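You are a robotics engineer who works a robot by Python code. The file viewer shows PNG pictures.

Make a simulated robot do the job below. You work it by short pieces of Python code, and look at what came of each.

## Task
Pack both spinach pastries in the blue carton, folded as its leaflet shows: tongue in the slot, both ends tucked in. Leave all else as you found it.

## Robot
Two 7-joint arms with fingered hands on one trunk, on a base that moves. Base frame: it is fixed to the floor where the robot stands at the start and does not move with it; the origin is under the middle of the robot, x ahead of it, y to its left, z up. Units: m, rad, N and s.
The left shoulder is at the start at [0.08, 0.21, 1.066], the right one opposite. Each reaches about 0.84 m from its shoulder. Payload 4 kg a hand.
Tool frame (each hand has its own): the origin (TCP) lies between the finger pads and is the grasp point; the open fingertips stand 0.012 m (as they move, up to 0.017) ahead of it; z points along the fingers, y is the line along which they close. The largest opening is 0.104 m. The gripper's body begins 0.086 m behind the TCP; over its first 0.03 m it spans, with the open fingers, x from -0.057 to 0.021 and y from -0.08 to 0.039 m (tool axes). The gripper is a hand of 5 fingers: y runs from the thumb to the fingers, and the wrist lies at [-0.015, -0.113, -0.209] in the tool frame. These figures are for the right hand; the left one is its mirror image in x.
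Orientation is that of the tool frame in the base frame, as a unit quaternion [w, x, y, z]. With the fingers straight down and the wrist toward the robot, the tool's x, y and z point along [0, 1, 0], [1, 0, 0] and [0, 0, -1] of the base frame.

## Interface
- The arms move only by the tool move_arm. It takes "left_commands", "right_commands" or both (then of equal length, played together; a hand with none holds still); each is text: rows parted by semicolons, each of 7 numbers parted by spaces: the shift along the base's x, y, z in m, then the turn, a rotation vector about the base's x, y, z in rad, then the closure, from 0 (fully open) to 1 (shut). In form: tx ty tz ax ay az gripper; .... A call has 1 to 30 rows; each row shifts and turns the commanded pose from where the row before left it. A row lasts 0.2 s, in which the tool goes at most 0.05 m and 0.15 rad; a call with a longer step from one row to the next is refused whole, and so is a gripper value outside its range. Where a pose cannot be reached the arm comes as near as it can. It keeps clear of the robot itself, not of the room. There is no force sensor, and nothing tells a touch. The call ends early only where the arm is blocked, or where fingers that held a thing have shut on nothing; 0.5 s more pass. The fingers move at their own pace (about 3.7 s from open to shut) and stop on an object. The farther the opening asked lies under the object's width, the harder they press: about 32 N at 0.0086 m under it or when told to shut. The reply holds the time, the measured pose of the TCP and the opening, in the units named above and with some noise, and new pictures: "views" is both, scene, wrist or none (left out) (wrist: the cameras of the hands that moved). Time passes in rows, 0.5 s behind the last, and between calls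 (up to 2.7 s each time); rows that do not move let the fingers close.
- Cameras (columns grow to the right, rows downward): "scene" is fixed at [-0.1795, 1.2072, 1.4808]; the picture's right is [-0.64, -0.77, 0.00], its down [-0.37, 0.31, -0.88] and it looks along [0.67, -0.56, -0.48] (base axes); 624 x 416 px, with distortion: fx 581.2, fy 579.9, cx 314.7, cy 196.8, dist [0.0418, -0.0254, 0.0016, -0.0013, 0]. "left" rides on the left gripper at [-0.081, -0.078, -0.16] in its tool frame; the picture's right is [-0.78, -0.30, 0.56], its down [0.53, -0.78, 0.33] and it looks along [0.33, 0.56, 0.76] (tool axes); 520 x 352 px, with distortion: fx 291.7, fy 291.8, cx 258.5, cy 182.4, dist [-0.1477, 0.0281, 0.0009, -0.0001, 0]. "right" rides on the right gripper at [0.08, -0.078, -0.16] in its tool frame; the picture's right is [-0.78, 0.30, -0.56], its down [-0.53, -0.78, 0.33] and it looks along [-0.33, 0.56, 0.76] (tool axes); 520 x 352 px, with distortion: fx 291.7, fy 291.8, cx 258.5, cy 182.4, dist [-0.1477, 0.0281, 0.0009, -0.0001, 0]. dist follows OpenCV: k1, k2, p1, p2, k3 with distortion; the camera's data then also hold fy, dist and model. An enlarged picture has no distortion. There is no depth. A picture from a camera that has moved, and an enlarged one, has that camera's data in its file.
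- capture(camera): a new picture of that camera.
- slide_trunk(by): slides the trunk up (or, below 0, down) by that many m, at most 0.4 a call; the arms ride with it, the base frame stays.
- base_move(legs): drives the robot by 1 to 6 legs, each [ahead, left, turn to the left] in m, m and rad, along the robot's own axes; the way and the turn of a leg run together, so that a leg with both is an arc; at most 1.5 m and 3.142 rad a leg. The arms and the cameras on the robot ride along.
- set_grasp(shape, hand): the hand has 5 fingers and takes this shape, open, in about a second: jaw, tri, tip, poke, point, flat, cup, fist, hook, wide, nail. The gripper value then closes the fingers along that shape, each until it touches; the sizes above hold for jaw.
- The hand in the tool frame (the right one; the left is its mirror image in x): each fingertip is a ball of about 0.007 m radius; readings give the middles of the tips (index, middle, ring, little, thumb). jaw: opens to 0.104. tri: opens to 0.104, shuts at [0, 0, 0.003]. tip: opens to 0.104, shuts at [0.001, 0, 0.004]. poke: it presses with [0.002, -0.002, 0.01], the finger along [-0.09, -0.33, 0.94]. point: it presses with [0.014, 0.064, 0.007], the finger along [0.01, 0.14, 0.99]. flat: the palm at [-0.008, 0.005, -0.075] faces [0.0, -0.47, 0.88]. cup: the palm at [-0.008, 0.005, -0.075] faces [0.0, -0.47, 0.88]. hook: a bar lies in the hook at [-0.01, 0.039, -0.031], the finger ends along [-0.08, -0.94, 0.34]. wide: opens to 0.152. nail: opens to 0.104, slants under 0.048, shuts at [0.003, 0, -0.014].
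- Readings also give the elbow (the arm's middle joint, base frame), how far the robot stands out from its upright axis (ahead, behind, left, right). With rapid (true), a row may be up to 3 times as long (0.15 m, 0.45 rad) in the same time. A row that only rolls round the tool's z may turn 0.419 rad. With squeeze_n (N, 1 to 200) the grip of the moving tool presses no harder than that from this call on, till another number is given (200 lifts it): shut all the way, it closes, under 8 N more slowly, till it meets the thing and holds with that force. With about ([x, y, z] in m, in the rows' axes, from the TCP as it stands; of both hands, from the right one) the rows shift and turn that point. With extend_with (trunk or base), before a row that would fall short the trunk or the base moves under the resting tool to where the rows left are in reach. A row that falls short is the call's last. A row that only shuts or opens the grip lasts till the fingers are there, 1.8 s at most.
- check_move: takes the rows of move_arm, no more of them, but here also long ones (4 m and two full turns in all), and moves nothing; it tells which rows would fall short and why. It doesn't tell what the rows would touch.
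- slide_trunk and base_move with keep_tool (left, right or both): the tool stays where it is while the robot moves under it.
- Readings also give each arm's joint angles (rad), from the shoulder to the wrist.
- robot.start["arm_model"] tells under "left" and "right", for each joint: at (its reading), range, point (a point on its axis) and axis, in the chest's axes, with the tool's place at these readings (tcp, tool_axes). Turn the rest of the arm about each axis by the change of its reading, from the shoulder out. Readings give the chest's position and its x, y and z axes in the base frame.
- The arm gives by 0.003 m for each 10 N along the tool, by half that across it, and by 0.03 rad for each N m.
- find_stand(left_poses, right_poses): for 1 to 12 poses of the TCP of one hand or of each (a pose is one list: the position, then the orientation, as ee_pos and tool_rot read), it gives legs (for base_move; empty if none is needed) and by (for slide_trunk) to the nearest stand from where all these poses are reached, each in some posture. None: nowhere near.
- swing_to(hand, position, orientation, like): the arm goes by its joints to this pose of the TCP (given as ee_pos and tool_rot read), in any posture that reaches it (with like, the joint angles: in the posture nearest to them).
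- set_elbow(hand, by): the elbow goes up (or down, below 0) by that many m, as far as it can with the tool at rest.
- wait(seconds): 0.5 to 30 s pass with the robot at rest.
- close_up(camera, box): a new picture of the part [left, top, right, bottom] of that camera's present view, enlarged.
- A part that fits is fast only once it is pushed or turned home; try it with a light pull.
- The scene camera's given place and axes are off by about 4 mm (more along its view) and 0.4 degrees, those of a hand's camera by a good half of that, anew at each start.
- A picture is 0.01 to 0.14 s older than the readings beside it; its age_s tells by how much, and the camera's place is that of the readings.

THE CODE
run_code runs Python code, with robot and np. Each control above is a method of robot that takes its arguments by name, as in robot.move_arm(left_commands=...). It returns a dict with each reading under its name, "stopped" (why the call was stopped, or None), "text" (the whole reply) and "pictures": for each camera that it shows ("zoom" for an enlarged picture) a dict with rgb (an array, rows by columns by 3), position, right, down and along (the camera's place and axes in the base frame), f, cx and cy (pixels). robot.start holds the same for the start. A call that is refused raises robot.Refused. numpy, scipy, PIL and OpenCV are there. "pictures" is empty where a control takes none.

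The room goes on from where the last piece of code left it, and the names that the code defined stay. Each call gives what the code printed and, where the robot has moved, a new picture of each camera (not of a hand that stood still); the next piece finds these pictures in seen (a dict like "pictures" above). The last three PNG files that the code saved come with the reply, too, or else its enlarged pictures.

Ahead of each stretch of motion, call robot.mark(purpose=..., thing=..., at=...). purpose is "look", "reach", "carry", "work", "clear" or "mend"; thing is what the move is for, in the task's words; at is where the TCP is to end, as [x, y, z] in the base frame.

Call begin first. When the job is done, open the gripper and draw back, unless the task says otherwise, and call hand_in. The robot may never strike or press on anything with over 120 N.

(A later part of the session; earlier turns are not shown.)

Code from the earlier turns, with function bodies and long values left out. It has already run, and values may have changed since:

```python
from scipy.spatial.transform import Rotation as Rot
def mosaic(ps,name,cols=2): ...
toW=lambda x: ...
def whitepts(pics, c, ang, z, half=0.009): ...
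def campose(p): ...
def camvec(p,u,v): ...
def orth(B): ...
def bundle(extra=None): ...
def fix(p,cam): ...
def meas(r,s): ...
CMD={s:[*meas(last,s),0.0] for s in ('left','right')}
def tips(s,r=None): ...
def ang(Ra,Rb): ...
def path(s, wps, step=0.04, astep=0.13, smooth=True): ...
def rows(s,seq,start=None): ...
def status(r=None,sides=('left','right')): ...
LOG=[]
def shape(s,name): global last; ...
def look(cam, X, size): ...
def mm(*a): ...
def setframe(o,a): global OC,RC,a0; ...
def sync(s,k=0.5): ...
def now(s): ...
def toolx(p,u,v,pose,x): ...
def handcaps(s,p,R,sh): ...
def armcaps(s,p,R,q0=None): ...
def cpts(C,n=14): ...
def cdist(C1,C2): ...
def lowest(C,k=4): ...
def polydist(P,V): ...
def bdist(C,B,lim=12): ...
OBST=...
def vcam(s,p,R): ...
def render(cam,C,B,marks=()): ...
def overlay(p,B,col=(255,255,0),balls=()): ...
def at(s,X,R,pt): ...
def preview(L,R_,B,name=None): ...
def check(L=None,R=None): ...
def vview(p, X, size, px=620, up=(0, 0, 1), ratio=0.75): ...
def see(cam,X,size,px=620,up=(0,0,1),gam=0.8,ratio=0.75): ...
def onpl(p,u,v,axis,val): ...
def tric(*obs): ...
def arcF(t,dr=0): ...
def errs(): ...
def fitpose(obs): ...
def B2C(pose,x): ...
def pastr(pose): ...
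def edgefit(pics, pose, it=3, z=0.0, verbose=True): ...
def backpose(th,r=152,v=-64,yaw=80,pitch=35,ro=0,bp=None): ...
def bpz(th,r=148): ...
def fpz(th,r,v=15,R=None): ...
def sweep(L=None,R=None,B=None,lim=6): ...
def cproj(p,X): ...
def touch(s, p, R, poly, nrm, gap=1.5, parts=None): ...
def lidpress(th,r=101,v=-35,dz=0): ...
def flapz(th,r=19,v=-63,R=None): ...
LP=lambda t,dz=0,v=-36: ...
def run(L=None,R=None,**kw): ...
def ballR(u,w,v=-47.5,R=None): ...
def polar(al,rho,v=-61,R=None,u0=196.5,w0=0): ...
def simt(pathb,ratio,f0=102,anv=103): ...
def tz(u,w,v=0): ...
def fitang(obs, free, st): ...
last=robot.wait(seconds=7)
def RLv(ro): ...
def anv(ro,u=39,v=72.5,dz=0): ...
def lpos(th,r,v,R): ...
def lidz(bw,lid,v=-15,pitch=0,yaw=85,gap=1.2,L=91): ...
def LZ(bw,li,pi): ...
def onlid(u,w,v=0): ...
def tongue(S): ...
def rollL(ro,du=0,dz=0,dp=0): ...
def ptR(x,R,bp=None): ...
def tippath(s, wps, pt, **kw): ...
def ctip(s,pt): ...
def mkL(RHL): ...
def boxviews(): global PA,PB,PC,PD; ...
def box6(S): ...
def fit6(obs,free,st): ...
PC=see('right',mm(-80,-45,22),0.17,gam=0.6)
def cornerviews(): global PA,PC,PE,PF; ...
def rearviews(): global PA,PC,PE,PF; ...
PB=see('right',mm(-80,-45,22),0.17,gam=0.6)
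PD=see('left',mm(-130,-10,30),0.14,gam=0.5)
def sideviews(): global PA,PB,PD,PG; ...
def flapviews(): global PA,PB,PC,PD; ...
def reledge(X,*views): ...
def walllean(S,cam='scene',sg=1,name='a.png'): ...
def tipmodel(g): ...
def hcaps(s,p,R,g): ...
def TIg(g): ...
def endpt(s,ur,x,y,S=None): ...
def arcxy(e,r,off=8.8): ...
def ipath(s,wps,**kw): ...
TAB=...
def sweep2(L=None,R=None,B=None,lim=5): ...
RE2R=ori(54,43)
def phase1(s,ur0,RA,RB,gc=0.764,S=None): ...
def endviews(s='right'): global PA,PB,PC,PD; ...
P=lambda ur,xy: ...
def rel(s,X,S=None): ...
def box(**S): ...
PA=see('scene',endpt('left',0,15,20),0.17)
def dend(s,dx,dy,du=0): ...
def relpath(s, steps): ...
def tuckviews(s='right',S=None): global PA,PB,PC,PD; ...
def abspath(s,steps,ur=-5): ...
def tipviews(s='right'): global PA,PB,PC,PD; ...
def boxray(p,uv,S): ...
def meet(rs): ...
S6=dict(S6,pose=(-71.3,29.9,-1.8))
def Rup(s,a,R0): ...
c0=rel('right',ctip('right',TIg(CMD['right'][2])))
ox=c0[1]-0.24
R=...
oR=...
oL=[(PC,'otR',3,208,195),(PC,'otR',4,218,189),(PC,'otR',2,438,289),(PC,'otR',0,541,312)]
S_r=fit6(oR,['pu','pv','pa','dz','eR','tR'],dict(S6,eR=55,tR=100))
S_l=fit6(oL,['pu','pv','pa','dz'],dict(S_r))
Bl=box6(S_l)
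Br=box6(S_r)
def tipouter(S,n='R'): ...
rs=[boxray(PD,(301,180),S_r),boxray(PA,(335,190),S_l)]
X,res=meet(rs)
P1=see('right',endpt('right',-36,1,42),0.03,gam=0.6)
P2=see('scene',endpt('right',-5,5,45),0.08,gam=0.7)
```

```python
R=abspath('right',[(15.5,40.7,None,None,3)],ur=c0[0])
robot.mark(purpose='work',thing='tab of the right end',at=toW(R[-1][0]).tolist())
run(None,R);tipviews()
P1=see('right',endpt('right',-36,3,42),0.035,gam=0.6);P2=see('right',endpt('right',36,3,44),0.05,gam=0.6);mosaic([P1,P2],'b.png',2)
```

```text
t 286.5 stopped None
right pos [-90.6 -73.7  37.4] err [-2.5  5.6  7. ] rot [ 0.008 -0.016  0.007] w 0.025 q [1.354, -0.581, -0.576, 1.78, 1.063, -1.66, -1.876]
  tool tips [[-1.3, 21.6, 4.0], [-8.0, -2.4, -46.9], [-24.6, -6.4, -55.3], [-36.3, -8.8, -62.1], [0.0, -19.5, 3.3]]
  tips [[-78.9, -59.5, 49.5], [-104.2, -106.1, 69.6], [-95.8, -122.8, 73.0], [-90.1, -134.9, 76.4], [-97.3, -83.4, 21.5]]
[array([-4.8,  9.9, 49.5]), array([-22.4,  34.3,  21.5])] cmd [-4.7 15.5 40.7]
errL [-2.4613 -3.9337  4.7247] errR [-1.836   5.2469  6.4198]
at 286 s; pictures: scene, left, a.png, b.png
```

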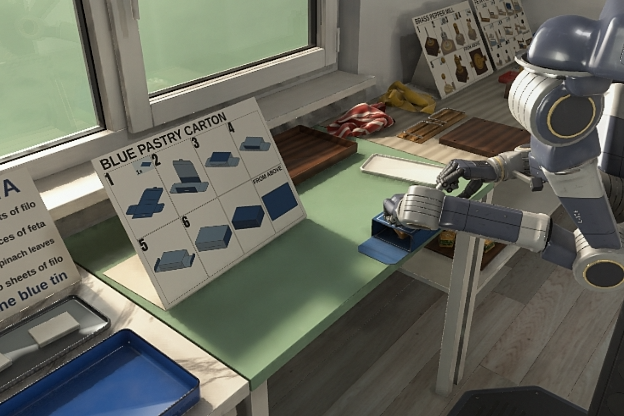

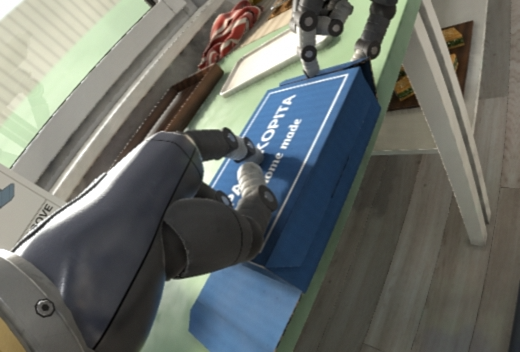

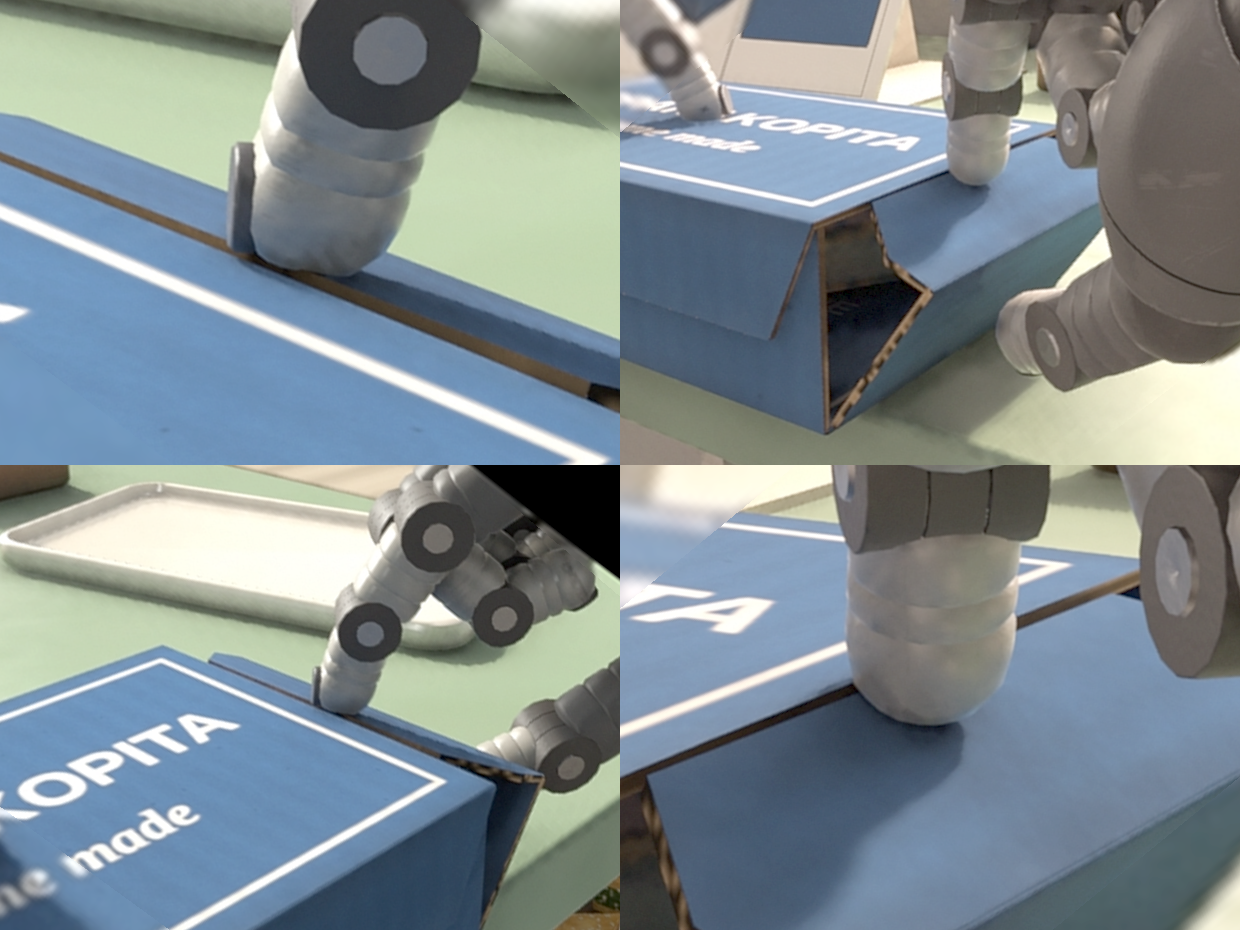

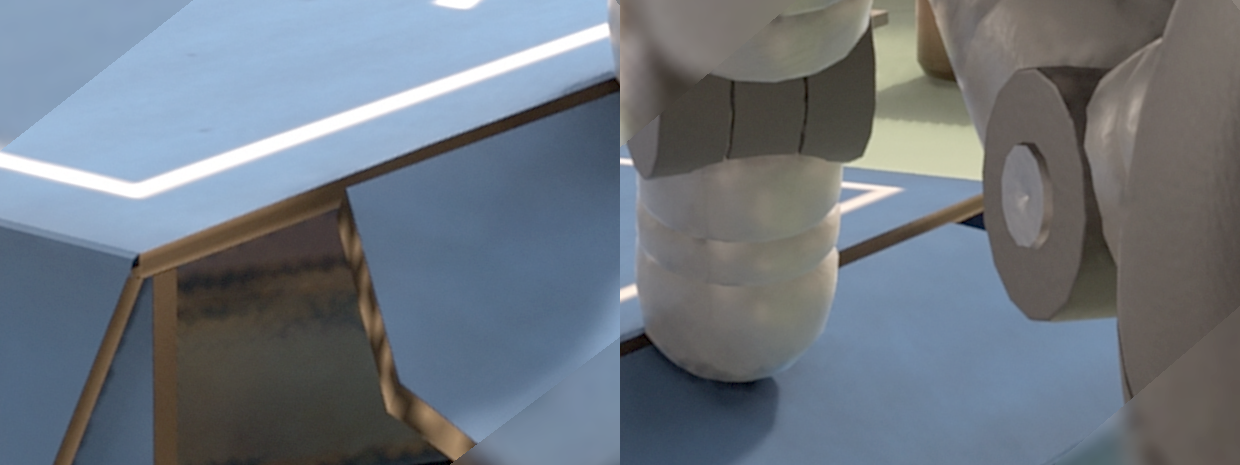

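```python
print(last['text'])
for r,c in LOG[-9:]:
    p,R_=meas(r,'right');print(r['clock'],np.round((p-c['right'][0])*1000,1),np.round(Rot.from_matrix(R_@c['right'][1].T).as_rotvec(),3),r['chest position'],np.round(r['chest axes'][0],3),r['right_joint angles'])
p,R_=now('right');C=hcaps('right',p,R_,0.764)+armcaps('right',p,R_)[0]
print(bdist(C,TAB,60),bdist(C,OBST,80),lowest(C,8))
p2,R2=now('left');print(cdist(C,hcaps('left',p2,R2,0)+armcaps('left',p2,R2)[0]))
P1=see('scene',mm(-150,-170,70),0.5,gam=0.7);P2=see('left',mm(-120,-110,50),0.25,gam=0.7);mosaic([P1,P2],'a.png',2)
```

```text
clock: 286.5
left_ee_pos: [0.4985, 0.3831, 0.8105]
left_tool_rot: [0.137, 0.884, 0.441, 0.066]
left_grip_width: 0.0961
left_shape: point
left_fingertips: [[-0.0139, 0.0634, -0.0012], [0.0093, -0.0071, -0.0571], [0.0248, -0.0106, -0.0627], [0.0369, -0.0089, -0.066], [-0.0175, 0.0311, -0.0272]]
left_joint angles: [0.77, -0.394, -0.386, 2.042, 0.766, -1.384, -1.3]
left_elbow: [0.1322, 0.325, 0.9263]
right_ee_pos: [0.5374, 0.2235, 0.8186]
right_tool_rot: [0.085, 0.2, 0.905, 0.364]
right_grip_width: 0.025
right_shape: tip
right_fingertips: [[-0.0013, 0.0216, 0.004], [-0.008, -0.0024, -0.0469], [-0.0246, -0.0064, -0.0553], [-0.0363, -0.0088, -0.0621], [0.0, -0.0195, 0.0033]]
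right_joint angles: [1.354, -0.581, -0.576, 1.78, 1.063, -1.66, -1.876]
right_elbow: [0.2135, 0.1757, 0.9538]
right joints allow a turn about the tool's z of: [1.222, -4.538]
trunk travel left (down, up): [-0.571, 0.269]
robot x, y, heading: [0.1722, 0.2067, 0.184]
stands out: [0.396, 0.27, 0.31, 0.296]
chest position: [0.1736, 0.2092, 1.1961]
chest axes: [[0.9825, 0.1861, 0.0009], [-0.1861, 0.9825, -0.001], [-0.0011, 0.0008, 1.0]]
269.2 [-3.   0.1 -0.5] [-0.004 -0.001 -0.005] [0.1758, 0.2082, 1.1953] [ 0.983  0.186 -0.   ] [1.269, -0.735, -0.195, 1.794, 1.218, -1.613, -2.089]
274.1 [-0.7 -1.1  1.8] [ 0.006 -0.003 -0.011] [0.1759, 0.2079, 1.1957] [ 0.982  0.186 -0.   ] [1.201, -0.552, -0.539, 1.831, 1.124, -1.56, -1.791]
276.0 [ 0.4 -5.5  1.2] [ 0.001 -0.004 -0.014] [0.1747, 0.206, 1.1974] [0.983 0.186 0.   ] [1.208, -0.583, -0.562, 1.854, 1.096, -1.545, -1.789]
277.8 [-2.  -2.3  5.1] [ 0.012 -0.01  -0.006] [0.1743, 0.208, 1.1953] [0.982 0.186 0.001] [1.21, -0.557, -0.545, 1.812, 1.124, -1.559, -1.812]
279.5 [-1.7  0.9  4.1] [ 0.013 -0.011 -0.004] [0.1743, 0.2084, 1.1946] [0.982 0.186 0.   ] [1.21, -0.541, -0.534, 1.784, 1.136, -1.564, -1.829]
281.2 [-0.8  0.8  0.1] [ 0.003 -0.002 -0.004] [0.1748, 0.2084, 1.1949] [ 0.983  0.186 -0.   ] [1.203, -0.578, -0.562, 1.871, 1.098, -1.559, -1.768]
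283.6 [-2.9  1.1  2.7] [ 0.007 -0.006 -0.002] [0.1745, 0.2084, 1.1942] [0.983 0.186 0.   ] [1.246, -0.693, -0.665, 2.007, 0.78, -1.487, -1.857]
285.4 [-2.7  1.4  7. ] [ 0.007 -0.013  0.001] [0.1743, 0.208, 1.1965] [0.983 0.186 0.001] [1.354, -0.588, -0.578, 1.784, 1.058, -1.655, -1.878]
286.5 [-2.5  5.6  7. ] [ 0.008 -0.016  0.007] [0.1736, 0.2092, 1.1961] [0.982 0.186 0.001] [1.354, -0.581, -0.576, 1.78, 1.063, -1.66, -1.876]
{'top': (14.8, 'r_th2'), 'face': (18.3, 'r_th2')} {} [(13.0, 'r_th2'), (19.2, 'r_th1'), (40.1, 'r_idx2'), (40.1, 'r_th0'), (42.7, 'r_wr'), (50.5, 'r_mid1'), (51.2, 'r_mid2'), (54.2, 'r_ring1')]
(79.2, 'r_idx2', 'l_idx2')
at 286 s; pictures: a.png
```

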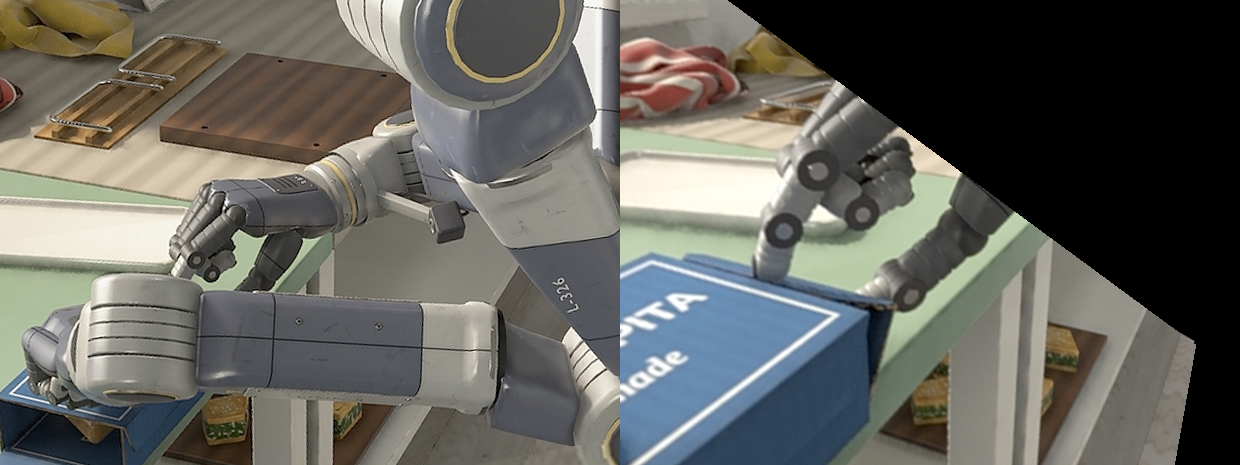

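```python
R=path('right',[(CMD['right'][0]+dend('right',2,-2),None,0.83,3)])
robot.mark(purpose='work',thing='tab of the right end',at=toW(R[-1][0]).tolist())
run(None,R);tipviews()
P1=see('right',endpt('right',-36,3,42),0.035,gam=0.6);P2=see('right',endpt('right',-20,25,25),0.06,gam=0.6);mosaic([P1,P2],'b.png',2)
```

```text
t 296.8 stopped None
right pos [-90.4 -80.6  32.8] err [-2.3  0.7  4.4] rot [ 0.011 -0.014  0.004] w 0.0257 q [1.358, -0.567, -0.572, 1.768, 1.072, -1.663, -1.876]
  tool tips [[0.3, 27.4, 5.3], [-7.8, -2.9, -50.6], [-24.1, -6.3, -59.1], [-35.8, -8.4, -65.2], [0.2, -11.6, 2.3]]
  tips [[-77.0, -61.4, 48.1], [-106.0, -115.3, 67.3], [-97.7, -131.6, 71.1], [-91.5, -143.0, 74.1], [-94.5, -86.0, 23.1]]
[array([-2.9, 11.7, 48.1]), array([-19.5,  36.8,  23.1])] cmd [-6.1 19.6 36.4]
errL [-1.8126 -4.4713  4.8339] errR [-1.3481  1.3793  5.8034]
at 306 s; pictures: scene, right, left, a.png, b.png
```

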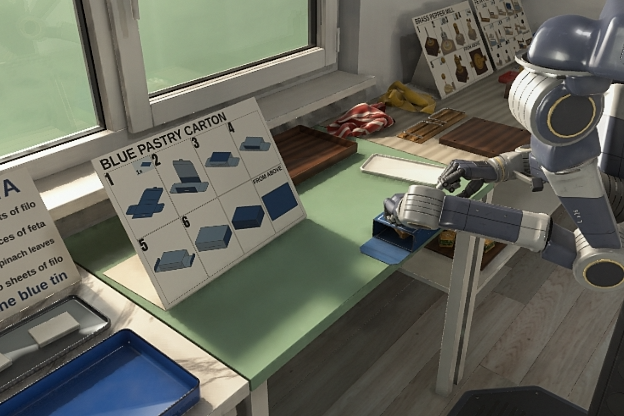

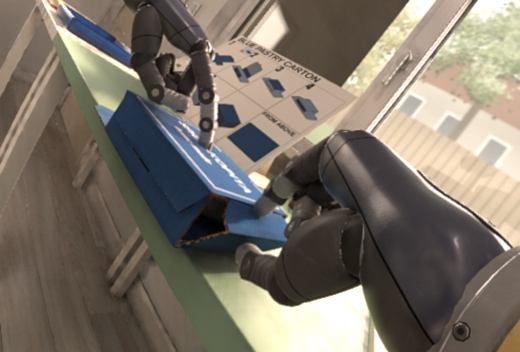

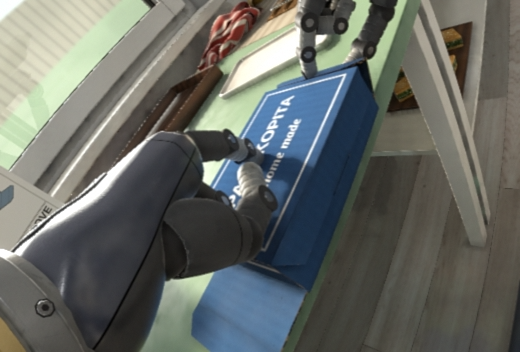

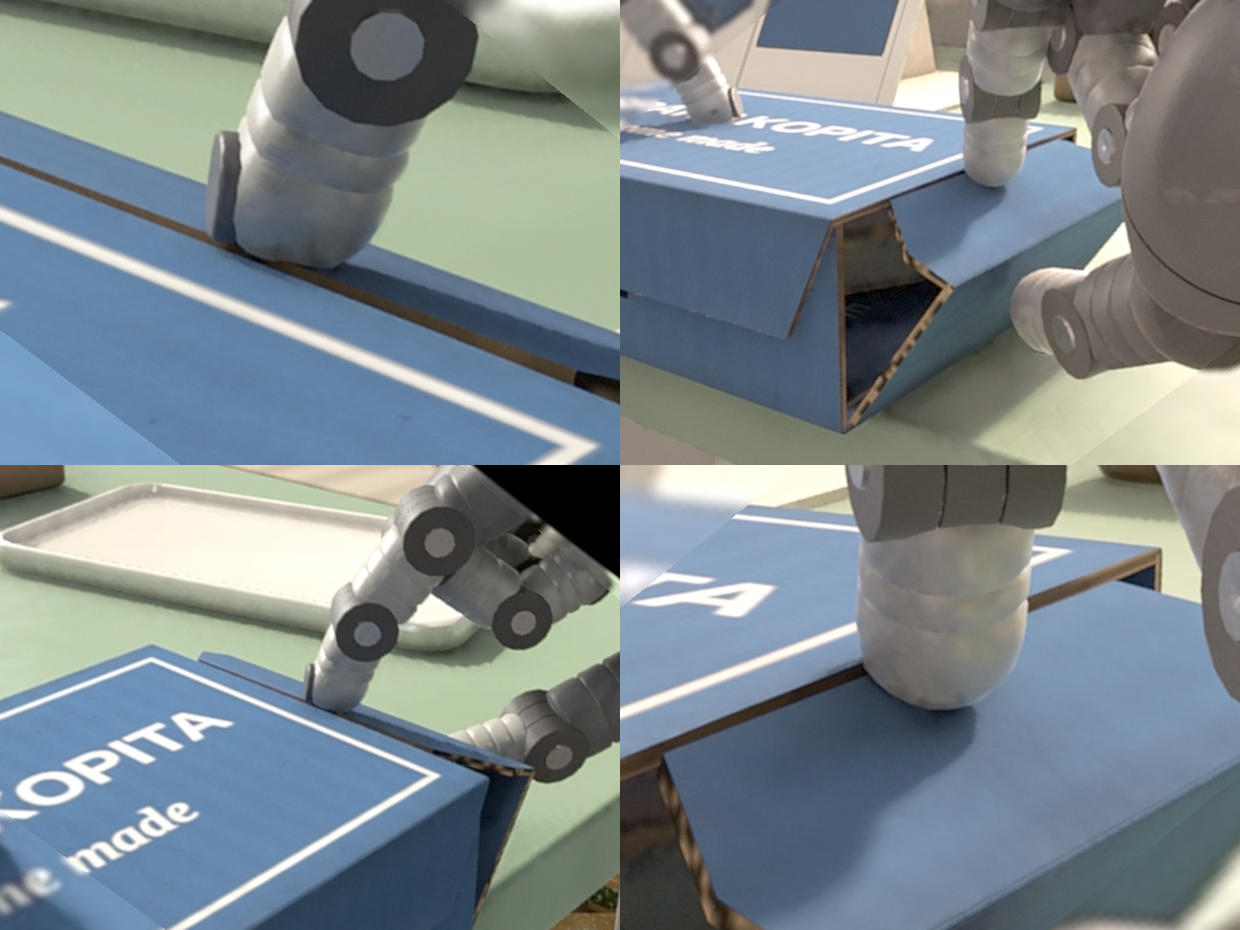

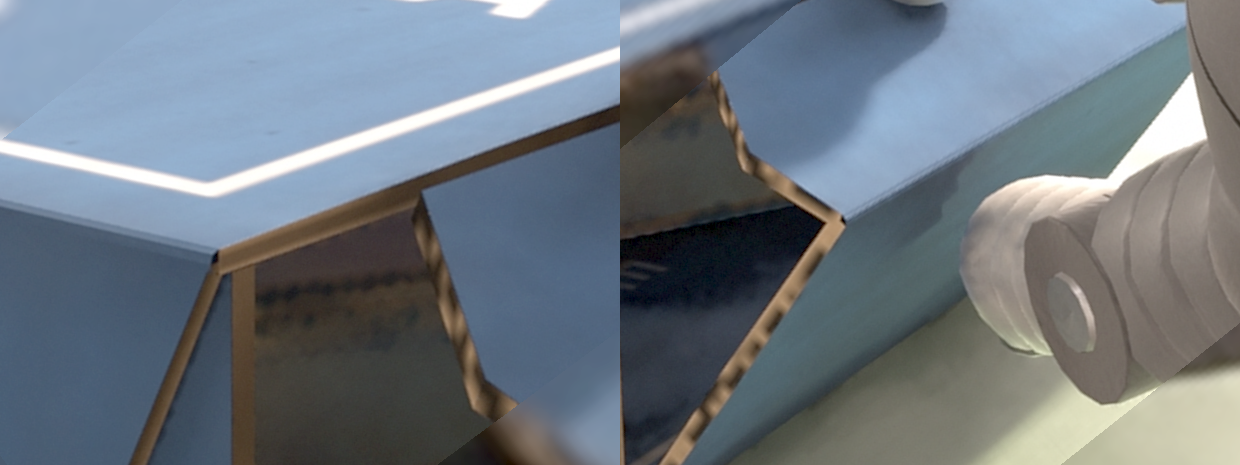

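```python
def about(s,pt,steps):
    # steps: (dx,dy,R,grip,rows) of the tool point pt
    t0=ctip(s,pt);return tippath(s,[(t0+dend(s,a,b),R_,g,n) for a,b,R_,g,n in steps],pt)
R=about('right',(0,27,5),[(0.5,-1,Rup('right',15,RE2R),0.78,4)])
def gapviews(s='right'):
    global PA,PB,PC,PD
    o='left' if s=='right' else 'right';X=tips(s)[0]+mm(-6,0,-3)
    PA=see(o,X,0.06,gam=0.7);PB=see(s,endpt(s,-20,12,30),0.12,gam=0.6)
    PC=see(o,endpt(s,-10,12,40),0.14,gam=0.7);PD=see(s,endpt(s,-22,6,44),0.055,gam=0.6)
    mosaic([PA,PB,PC,PD],'a.png',2)
    print([rel(s,x) for x in tips(s)[[0,4]]],'cmd',rel(s,ctip(s,TIg(CMD[s][2]))));errs()
if check(None,R):
    robot.mark(purpose='work',thing='tab of the right end',at=toW(R[-1][0]).tolist())
    run(None,R);gapviews()
```

```text
every row is in reach
t 310.0 stopped None
right pos [-90.6 -82.6  39.4] err [-2.4  2.4  6.6] rot [ 0.02  -0.014  0.012] w 0.0254 q [1.276, -0.632, -0.625, 1.953, 0.855, -1.546, -1.876]
  tool tips [[0.3, 27.4, 5.3], [-7.6, -3.0, -52.7], [-24.6, -7.1, -61.3], [-35.5, -7.0, -65.9], [0.2, -11.6, 2.3]]
  tips [[-77.3, -60.1, 49.4], [-107.1, -108.4, 83.1], [-98.5, -124.1, 90.7], [-91.5, -131.8, 96.3], [-94.6, -90.3, 31.4]]
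[array([-3.2, 10.5, 49.4]), array([-19.5,  41.1,  31.4])] cmd [-5.  19.7 38.6]
errL [-2.1371 -4.4674  4.8076] errR [-0.6722  4.3701  8.4852]
at 310 s; pictures: scene, right, left, a.png
```

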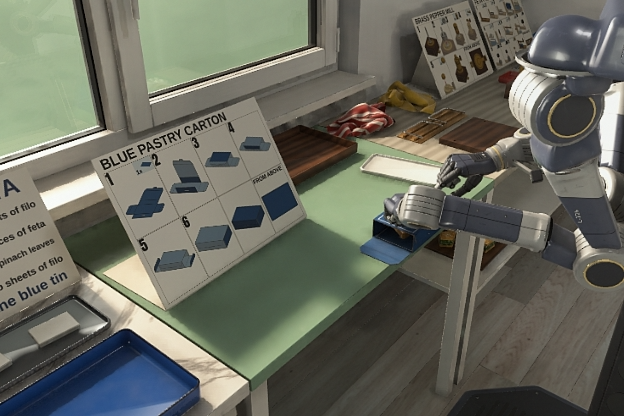

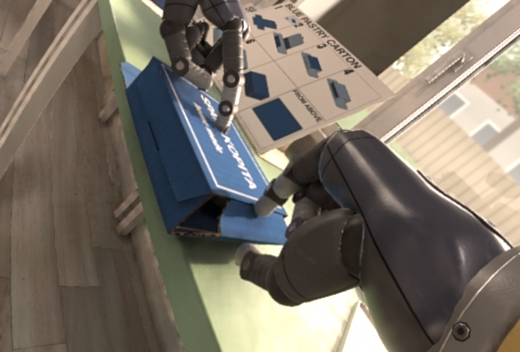

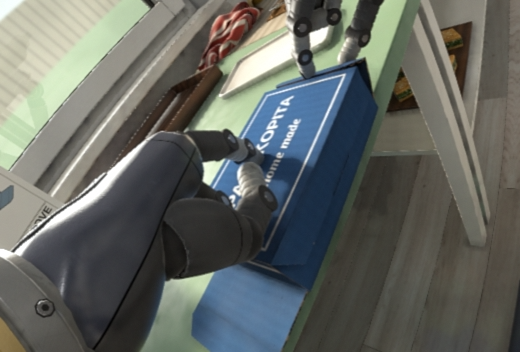

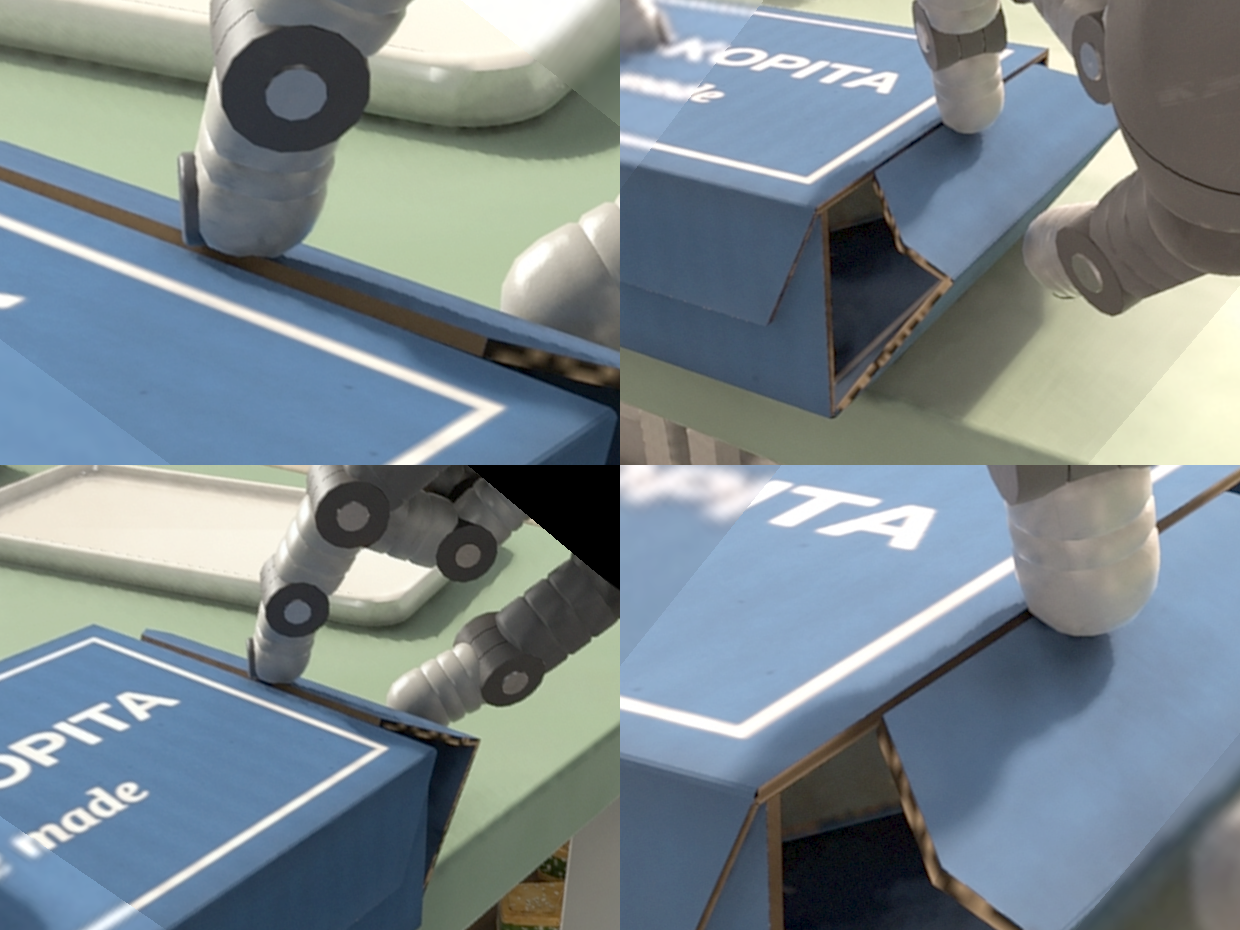

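```python
OUTER=True
oR=[(PB,'tR',0,324,279),(PB,'tR',1,280,251),(PB,'otR',2,256,175),(PB,'eR',0,217,408),(PB,'otR',3,416,65),(PB,'fw',1,207,214),(PB,'olid',0,429,47),(PB,'olid',1,197,208)]
oL=[(PC,'otR',3,142,170),(PC,'otR',4,150,165),(PC,'otR',2,381,254),(PC,'otR',0,479,275),(PC,'olid',0,94,159)]
S_r=fit6(oR,['pu','pv','pa','dz','eR','tR'],dict(S6,eR=55,tR=100))
S_l=fit6(oL,['pu','pv','pa','dz'],dict(S_r))
OUTER=False
rs=[boxray(PD,(465,97),S_r),boxray(PA,(260,193),S_l)];X,res=meet(rs);print('ball',X[0],-X[1]-79.7,X[2],res,'tip',tipouter(S_r))
X=tips('right')[0]+mm(0,3,-4)
P1=see('right',X,0.028,gam=0.6);P2=see('left',X,0.03,gam=0.6);P3=see('right',endpt('right',-48,26,34),0.03,gam=0.6);P4=see('scene',endpt('left',0,15,20),0.17)
mosaic([P1,P2,P3,overlay(P4,{'a':box6(S6)['tL']})],'a.png',2)
```

```text
{'pu': -66.1, 'pv': 28.3, 'pa': 0.2, 'dz': -2.7, 'eR': 55.7, 'tR': 98.8} res mm [0.3, 1.3, -0.5, -0.4, -0.2, -0.7, 0.3, 0.3, -0.4, 0.5, -0.5, -0.5, 0.1, 0.4, 0.6, -0.6]
{'pu': -70.8, 'pv': 23.7, 'pa': 0.8, 'dz': -4.2} res mm [0.3, 0.1, -0.6, 0.2, -0.2, -0.2, 0.2, 0.1, 0.3, -0.3]
ball -5.52211546615511 6.0124642620935305 52.10752286771518 [0.4, 0.4] tip (2.3, 46.9)
at 310 s; pictures: a.png
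```

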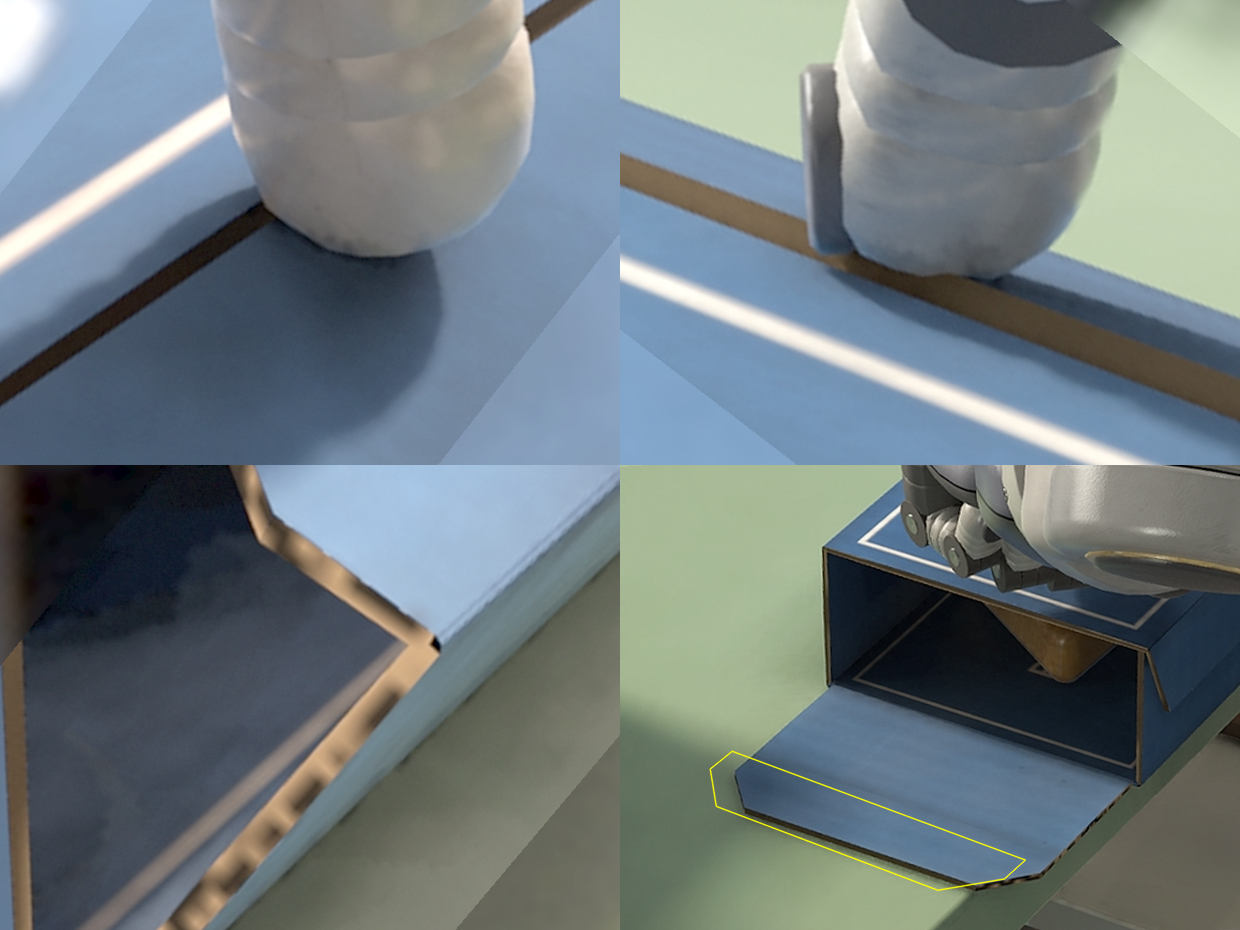

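```python
S6=dict(S6,pose=(-71.5,26,0.4))
R=about('right',(0,27,5),[(-1.5,7,None,None,4)])
robot.mark(purpose='mend',thing='tab of the right end',at=toW(R[-1][0]).tolist())
run(None,R);gapviews()
```

```text
t 311.3 stopped None
right pos [-88.6 -83.5  39.3] err [-0.5  0.  -0.5] rot [0.002 0.004 0.   ] w 0.0222 q [1.269, -0.635, -0.632, 1.97, 0.829, -1.532, -1.855]
  tool tips [[0.6, 19.2, 3.8], [-8.8, -3.1, -47.1], [-24.8, -6.8, -55.0], [-37.0, -7.8, -61.7], [0.3, -19.8, 3.1]]
  tips [[-79.3, -67.5, 45.7], [-101.5, -107.0, 79.1], [-93.3, -121.6, 86.3], [-86.5, -131.6, 93.3], [-96.2, -97.0, 26.7]]
[array([-8.5, 13.7, 45.7]), array([-25.5,  43.1,  26.7])] cmd [-8.6 14.  45.6]
errL [-2.6385 -5.2116  7.1887] errR [-1.1515  0.1184 -0.7428]
at 311 s; pictures: scene, right, a.png
```

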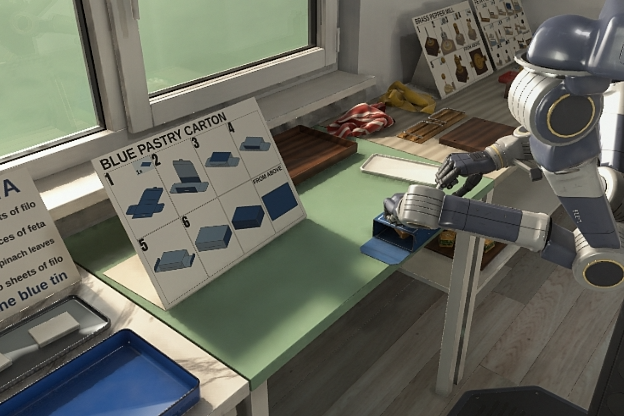

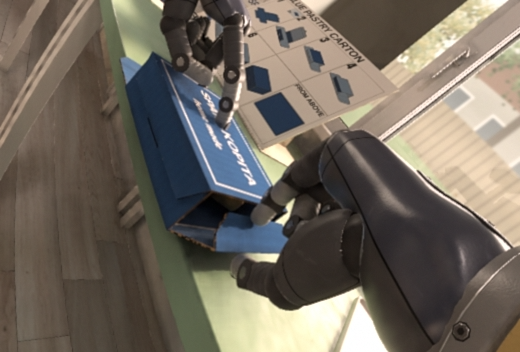

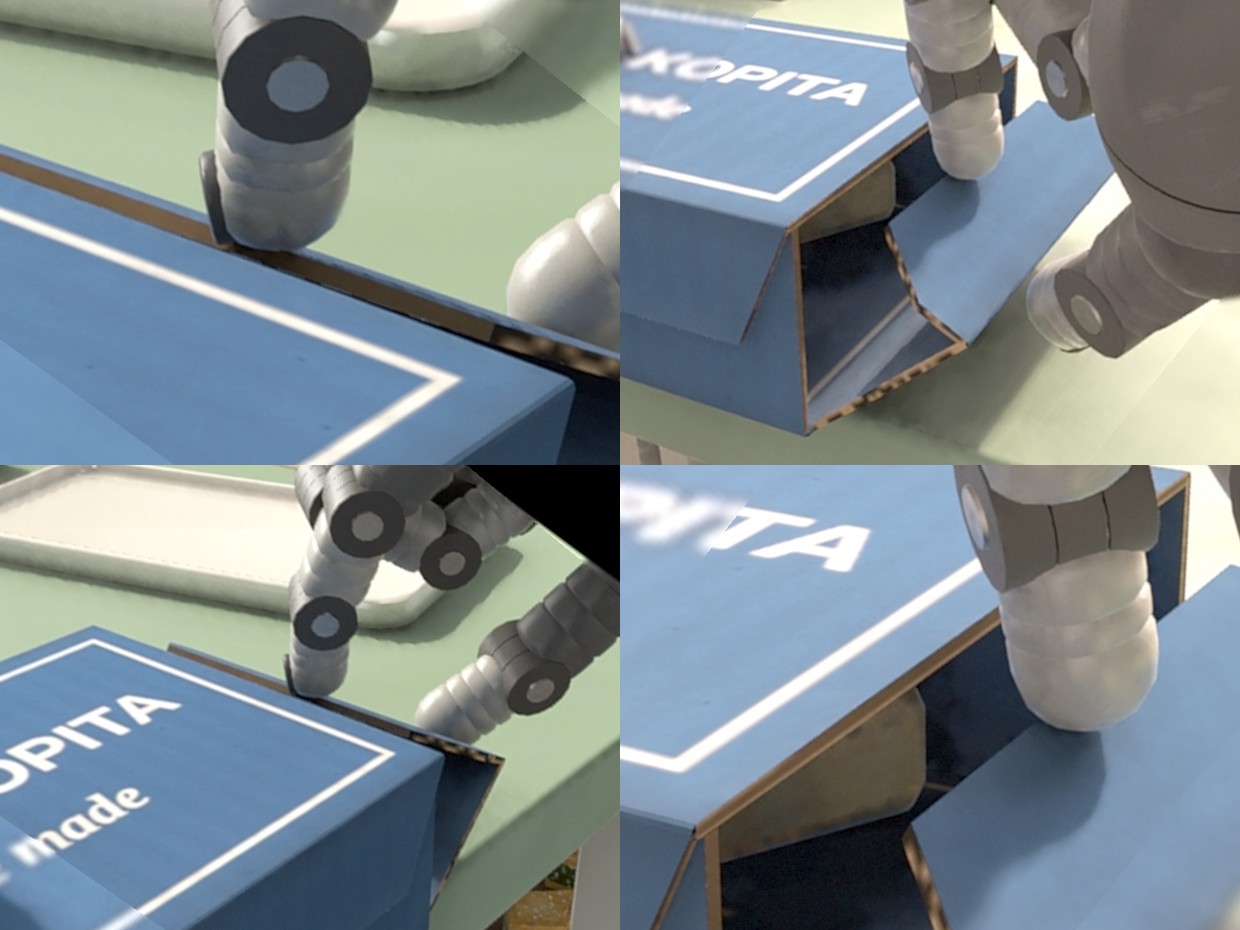

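```python
OUTER=True
oR=[(PB,'tR',0,338,346),(PB,'tR',1,295,312),(PB,'otR',2,269,220),(PB,'eR',0,191,425),(PB,'otR',3,413,101),(PB,'fw',1,179,235),(PB,'olid',0,398,57),(PB,'olid',1,168,229)]
oL=[(PC,'otR',3,170,180),(PC,'otR',2,415,271),(PC,'otR',0,502,294),(PC,'olid',0,93,161)]
S_r=fit6(oR,['pu','pv','pa','dz','eR','tR'],dict(S6,eR=45,tR=100))
S_l=fit6(oL,['pu','pv','pa','dz'],dict(S_r))
OUTER=False
rs=[boxray(PD,(460,190),S_r),boxray(PA,(285,187),S_l)];X,res=meet(rs);print('ball',X[0],-X[1]-79.7,X[2],res,'tip',tipouter(S_r))
rs=[boxray(PB,(447,303),S_r),boxray(PC,(447,254),S_l)];X,res=meet(rs);print('thumb',X[0],-X[1]-79.7,X[2],res)
```

```text
{'pu': -67.7, 'pv': 27.9, 'pa': 0.7, 'dz': -5.5, 'eR': 41.9, 'tR': 106.5} res mm [0.1, 0.4, -0.6, -0.8, 0.0, 0.4, 0.4, 0.8, 0.5, 0.1, -0.6, -0.5, -0.5, 0.3, 0.7, -0.5]
{'pu': -73.8, 'pv': 23.9, 'pa': 1.6, 'dz': -2.8} res mm [-0.1, 0.5, -0.8, -1.4, 0.8, 0.7, 0.1, 0.5]
ball -8.685941151196712 14.06554063813087 48.25004501034064 [0.3, 0.3] tip (11.3, 42.4)
thumb -25.836410052704885 42.968403542440456 28.82402945577427 [0.4, 0.4]
at 311 s; pictures: none, as the robot has not moved
```

```python
R=abspath('right',[(13,43,RE2R,0.78,4),(14,41,None,0.86,3)],ur=-8.6)
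if check(None,R):
    robot.mark(purpose='work',thing='right end of the blue carton',at=toW(R[-1][0]).tolist())
    run(None,R);gapviews()
```

```text
every row is in reach
t 313.7 stopped None
right pos [-86.9 -79.7  33. ] err [-0.5 -0.7 -1.2] rot [ 0.008 -0.005  0.002] w 0.0148 q [1.361, -0.567, -0.583, 1.773, 1.059, -1.653, -1.862]
  tool tips [[1.1, 11.4, 3.0], [-9.1, -3.0, -51.3], [-24.4, -7.3, -60.1], [-36.5, -6.8, -66.2], [0.0, -10.9, 2.5]]
  tips [[-81.7, -70.7, 38.7], [-101.5, -115.5, 68.1], [-94.5, -131.9, 71.5], [-86.9, -142.1, 76.3], [-90.5, -84.7, 23.7]]
[array([-10.9,  16.9,  38.7]), array([-19.8,  30.9,  23.7])] cmd [-8.6 14.  41. ]
errL [-2.8027 -5.1449  6.8108] errR [-1.3405  0.4459 -1.5252]
at 314 s; pictures: scene, right, a.png
```

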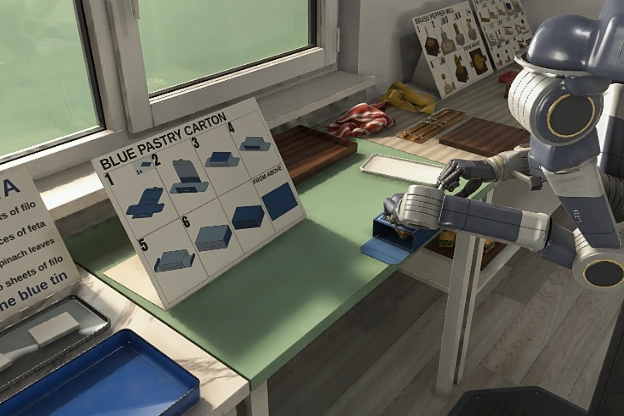

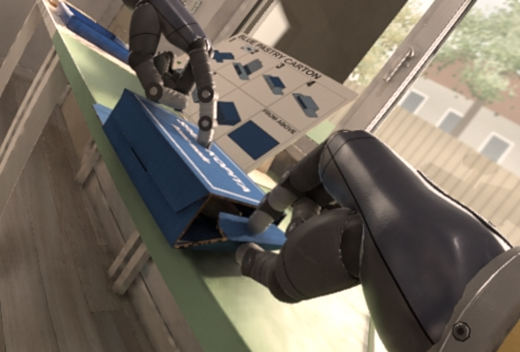

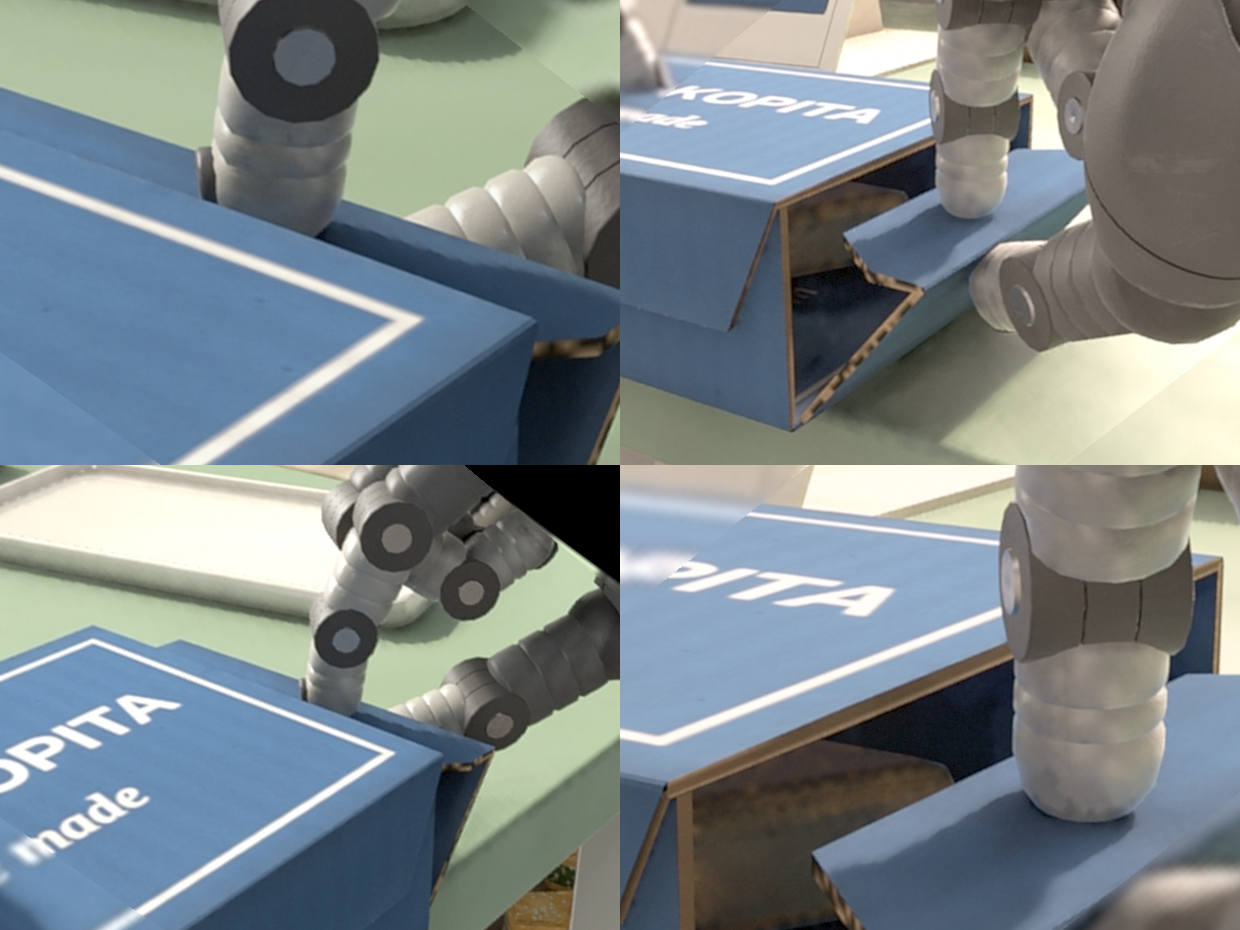

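```python
TT=(0,-11,2.5)
R=about('right',TT,[(-3.5,2.2,None,None,2),(-6.3,5,None,None,2),(-7.8,8.3,Rup('right',-4,RE2R),None,2)])
if check(None,R):
    robot.mark(purpose='work',thing='right end of the blue carton',at=toW(R[-1][0]).tolist())
    run(None,R);gapviews()
```

```text
every row is in reach
clock: 316.0
left_ee_pos: [0.5009, 0.3807, 0.8142]
left_tool_rot: [0.148, 0.884, 0.438, 0.068]
left_grip_width: 0.096
left_shape: point
left_fingertips: [[-0.0139, 0.0575, 0.0017], [0.0093, -0.0071, -0.0571], [0.0248, -0.0106, -0.0627], [0.0369, -0.0089, -0.066], [-0.0175, 0.0311, -0.0272]]
left_joint angles: [0.771, -0.396, -0.377, 2.044, 0.792, -1.393, -1.309]
left_elbow: [0.1327, 0.324, 0.9257]
right_ee_pos: [0.5404, 0.2257, 0.8245]
right_tool_rot: [0.069, 0.209, 0.896, 0.387]
right_grip_width: 0.0117
right_shape: tip
right_fingertips: [[0.0001, 0.0137, 0.0058], [-0.0081, -0.0039, -0.0467], [-0.0255, -0.0068, -0.0556], [-0.0369, -0.0088, -0.0625], [0.0004, -0.0159, 0.0032]]
right_joint angles: [1.365, -0.574, -0.586, 1.77, 1.1, -1.67, -1.831]
right_elbow: [0.2134, 0.1761, 0.953]
right joints allow a turn about the tool's z of: [1.222, -4.538]
trunk travel left (down, up): [-0.571, 0.269]
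robot x, y, heading: [0.1722, 0.2066, 0.184]
stands out: [0.4, 0.27, 0.311, 0.298]
chest position: [0.1765, 0.207, 1.1958]
chest axes: [[0.9826, 0.1858, -0.0008], [-0.1858, 0.9826, 0.0], [0.0008, 0.0001, 1.0]]
stopped in row 6 (right hand): the held thing left the tool; the commanded pose is now the measured one
t 316.0 stopped stopped in row 6 (right hand): the held thing left the tool; the commanded pose is now the measured one
right pos [-87.2 -72.1  43.3] err [0. 0. 0.] rot [0. 0. 0.] w 0.0117 q [1.365, -0.574, -0.586, 1.77, 1.1, -1.67, -1.831]
  tool tips [[0.1, 13.7, 5.8], [-8.1, -3.9, -46.7], [-25.5, -6.8, -55.6], [-36.9, -8.8, -62.5], [0.4, -15.9, 3.2]]
  tips [[-79.1, -61.1, 49.2], [-101.1, -107.1, 72.5], [-91.8, -124.2, 75.9], [-86.2, -136.1, 78.8], [-93.1, -78.6, 29.7]]
[array([-8.2,  7.4, 49.2]), array([-22.3,  24.8,  29.7])] cmd [-9.4  7.6 50.9]
errL [-0.6552 -5.2646 10.0455] errR [ 0.3146 -0.568   0.1287]
at 316 s; pictures: scene, right, left, a.png
```

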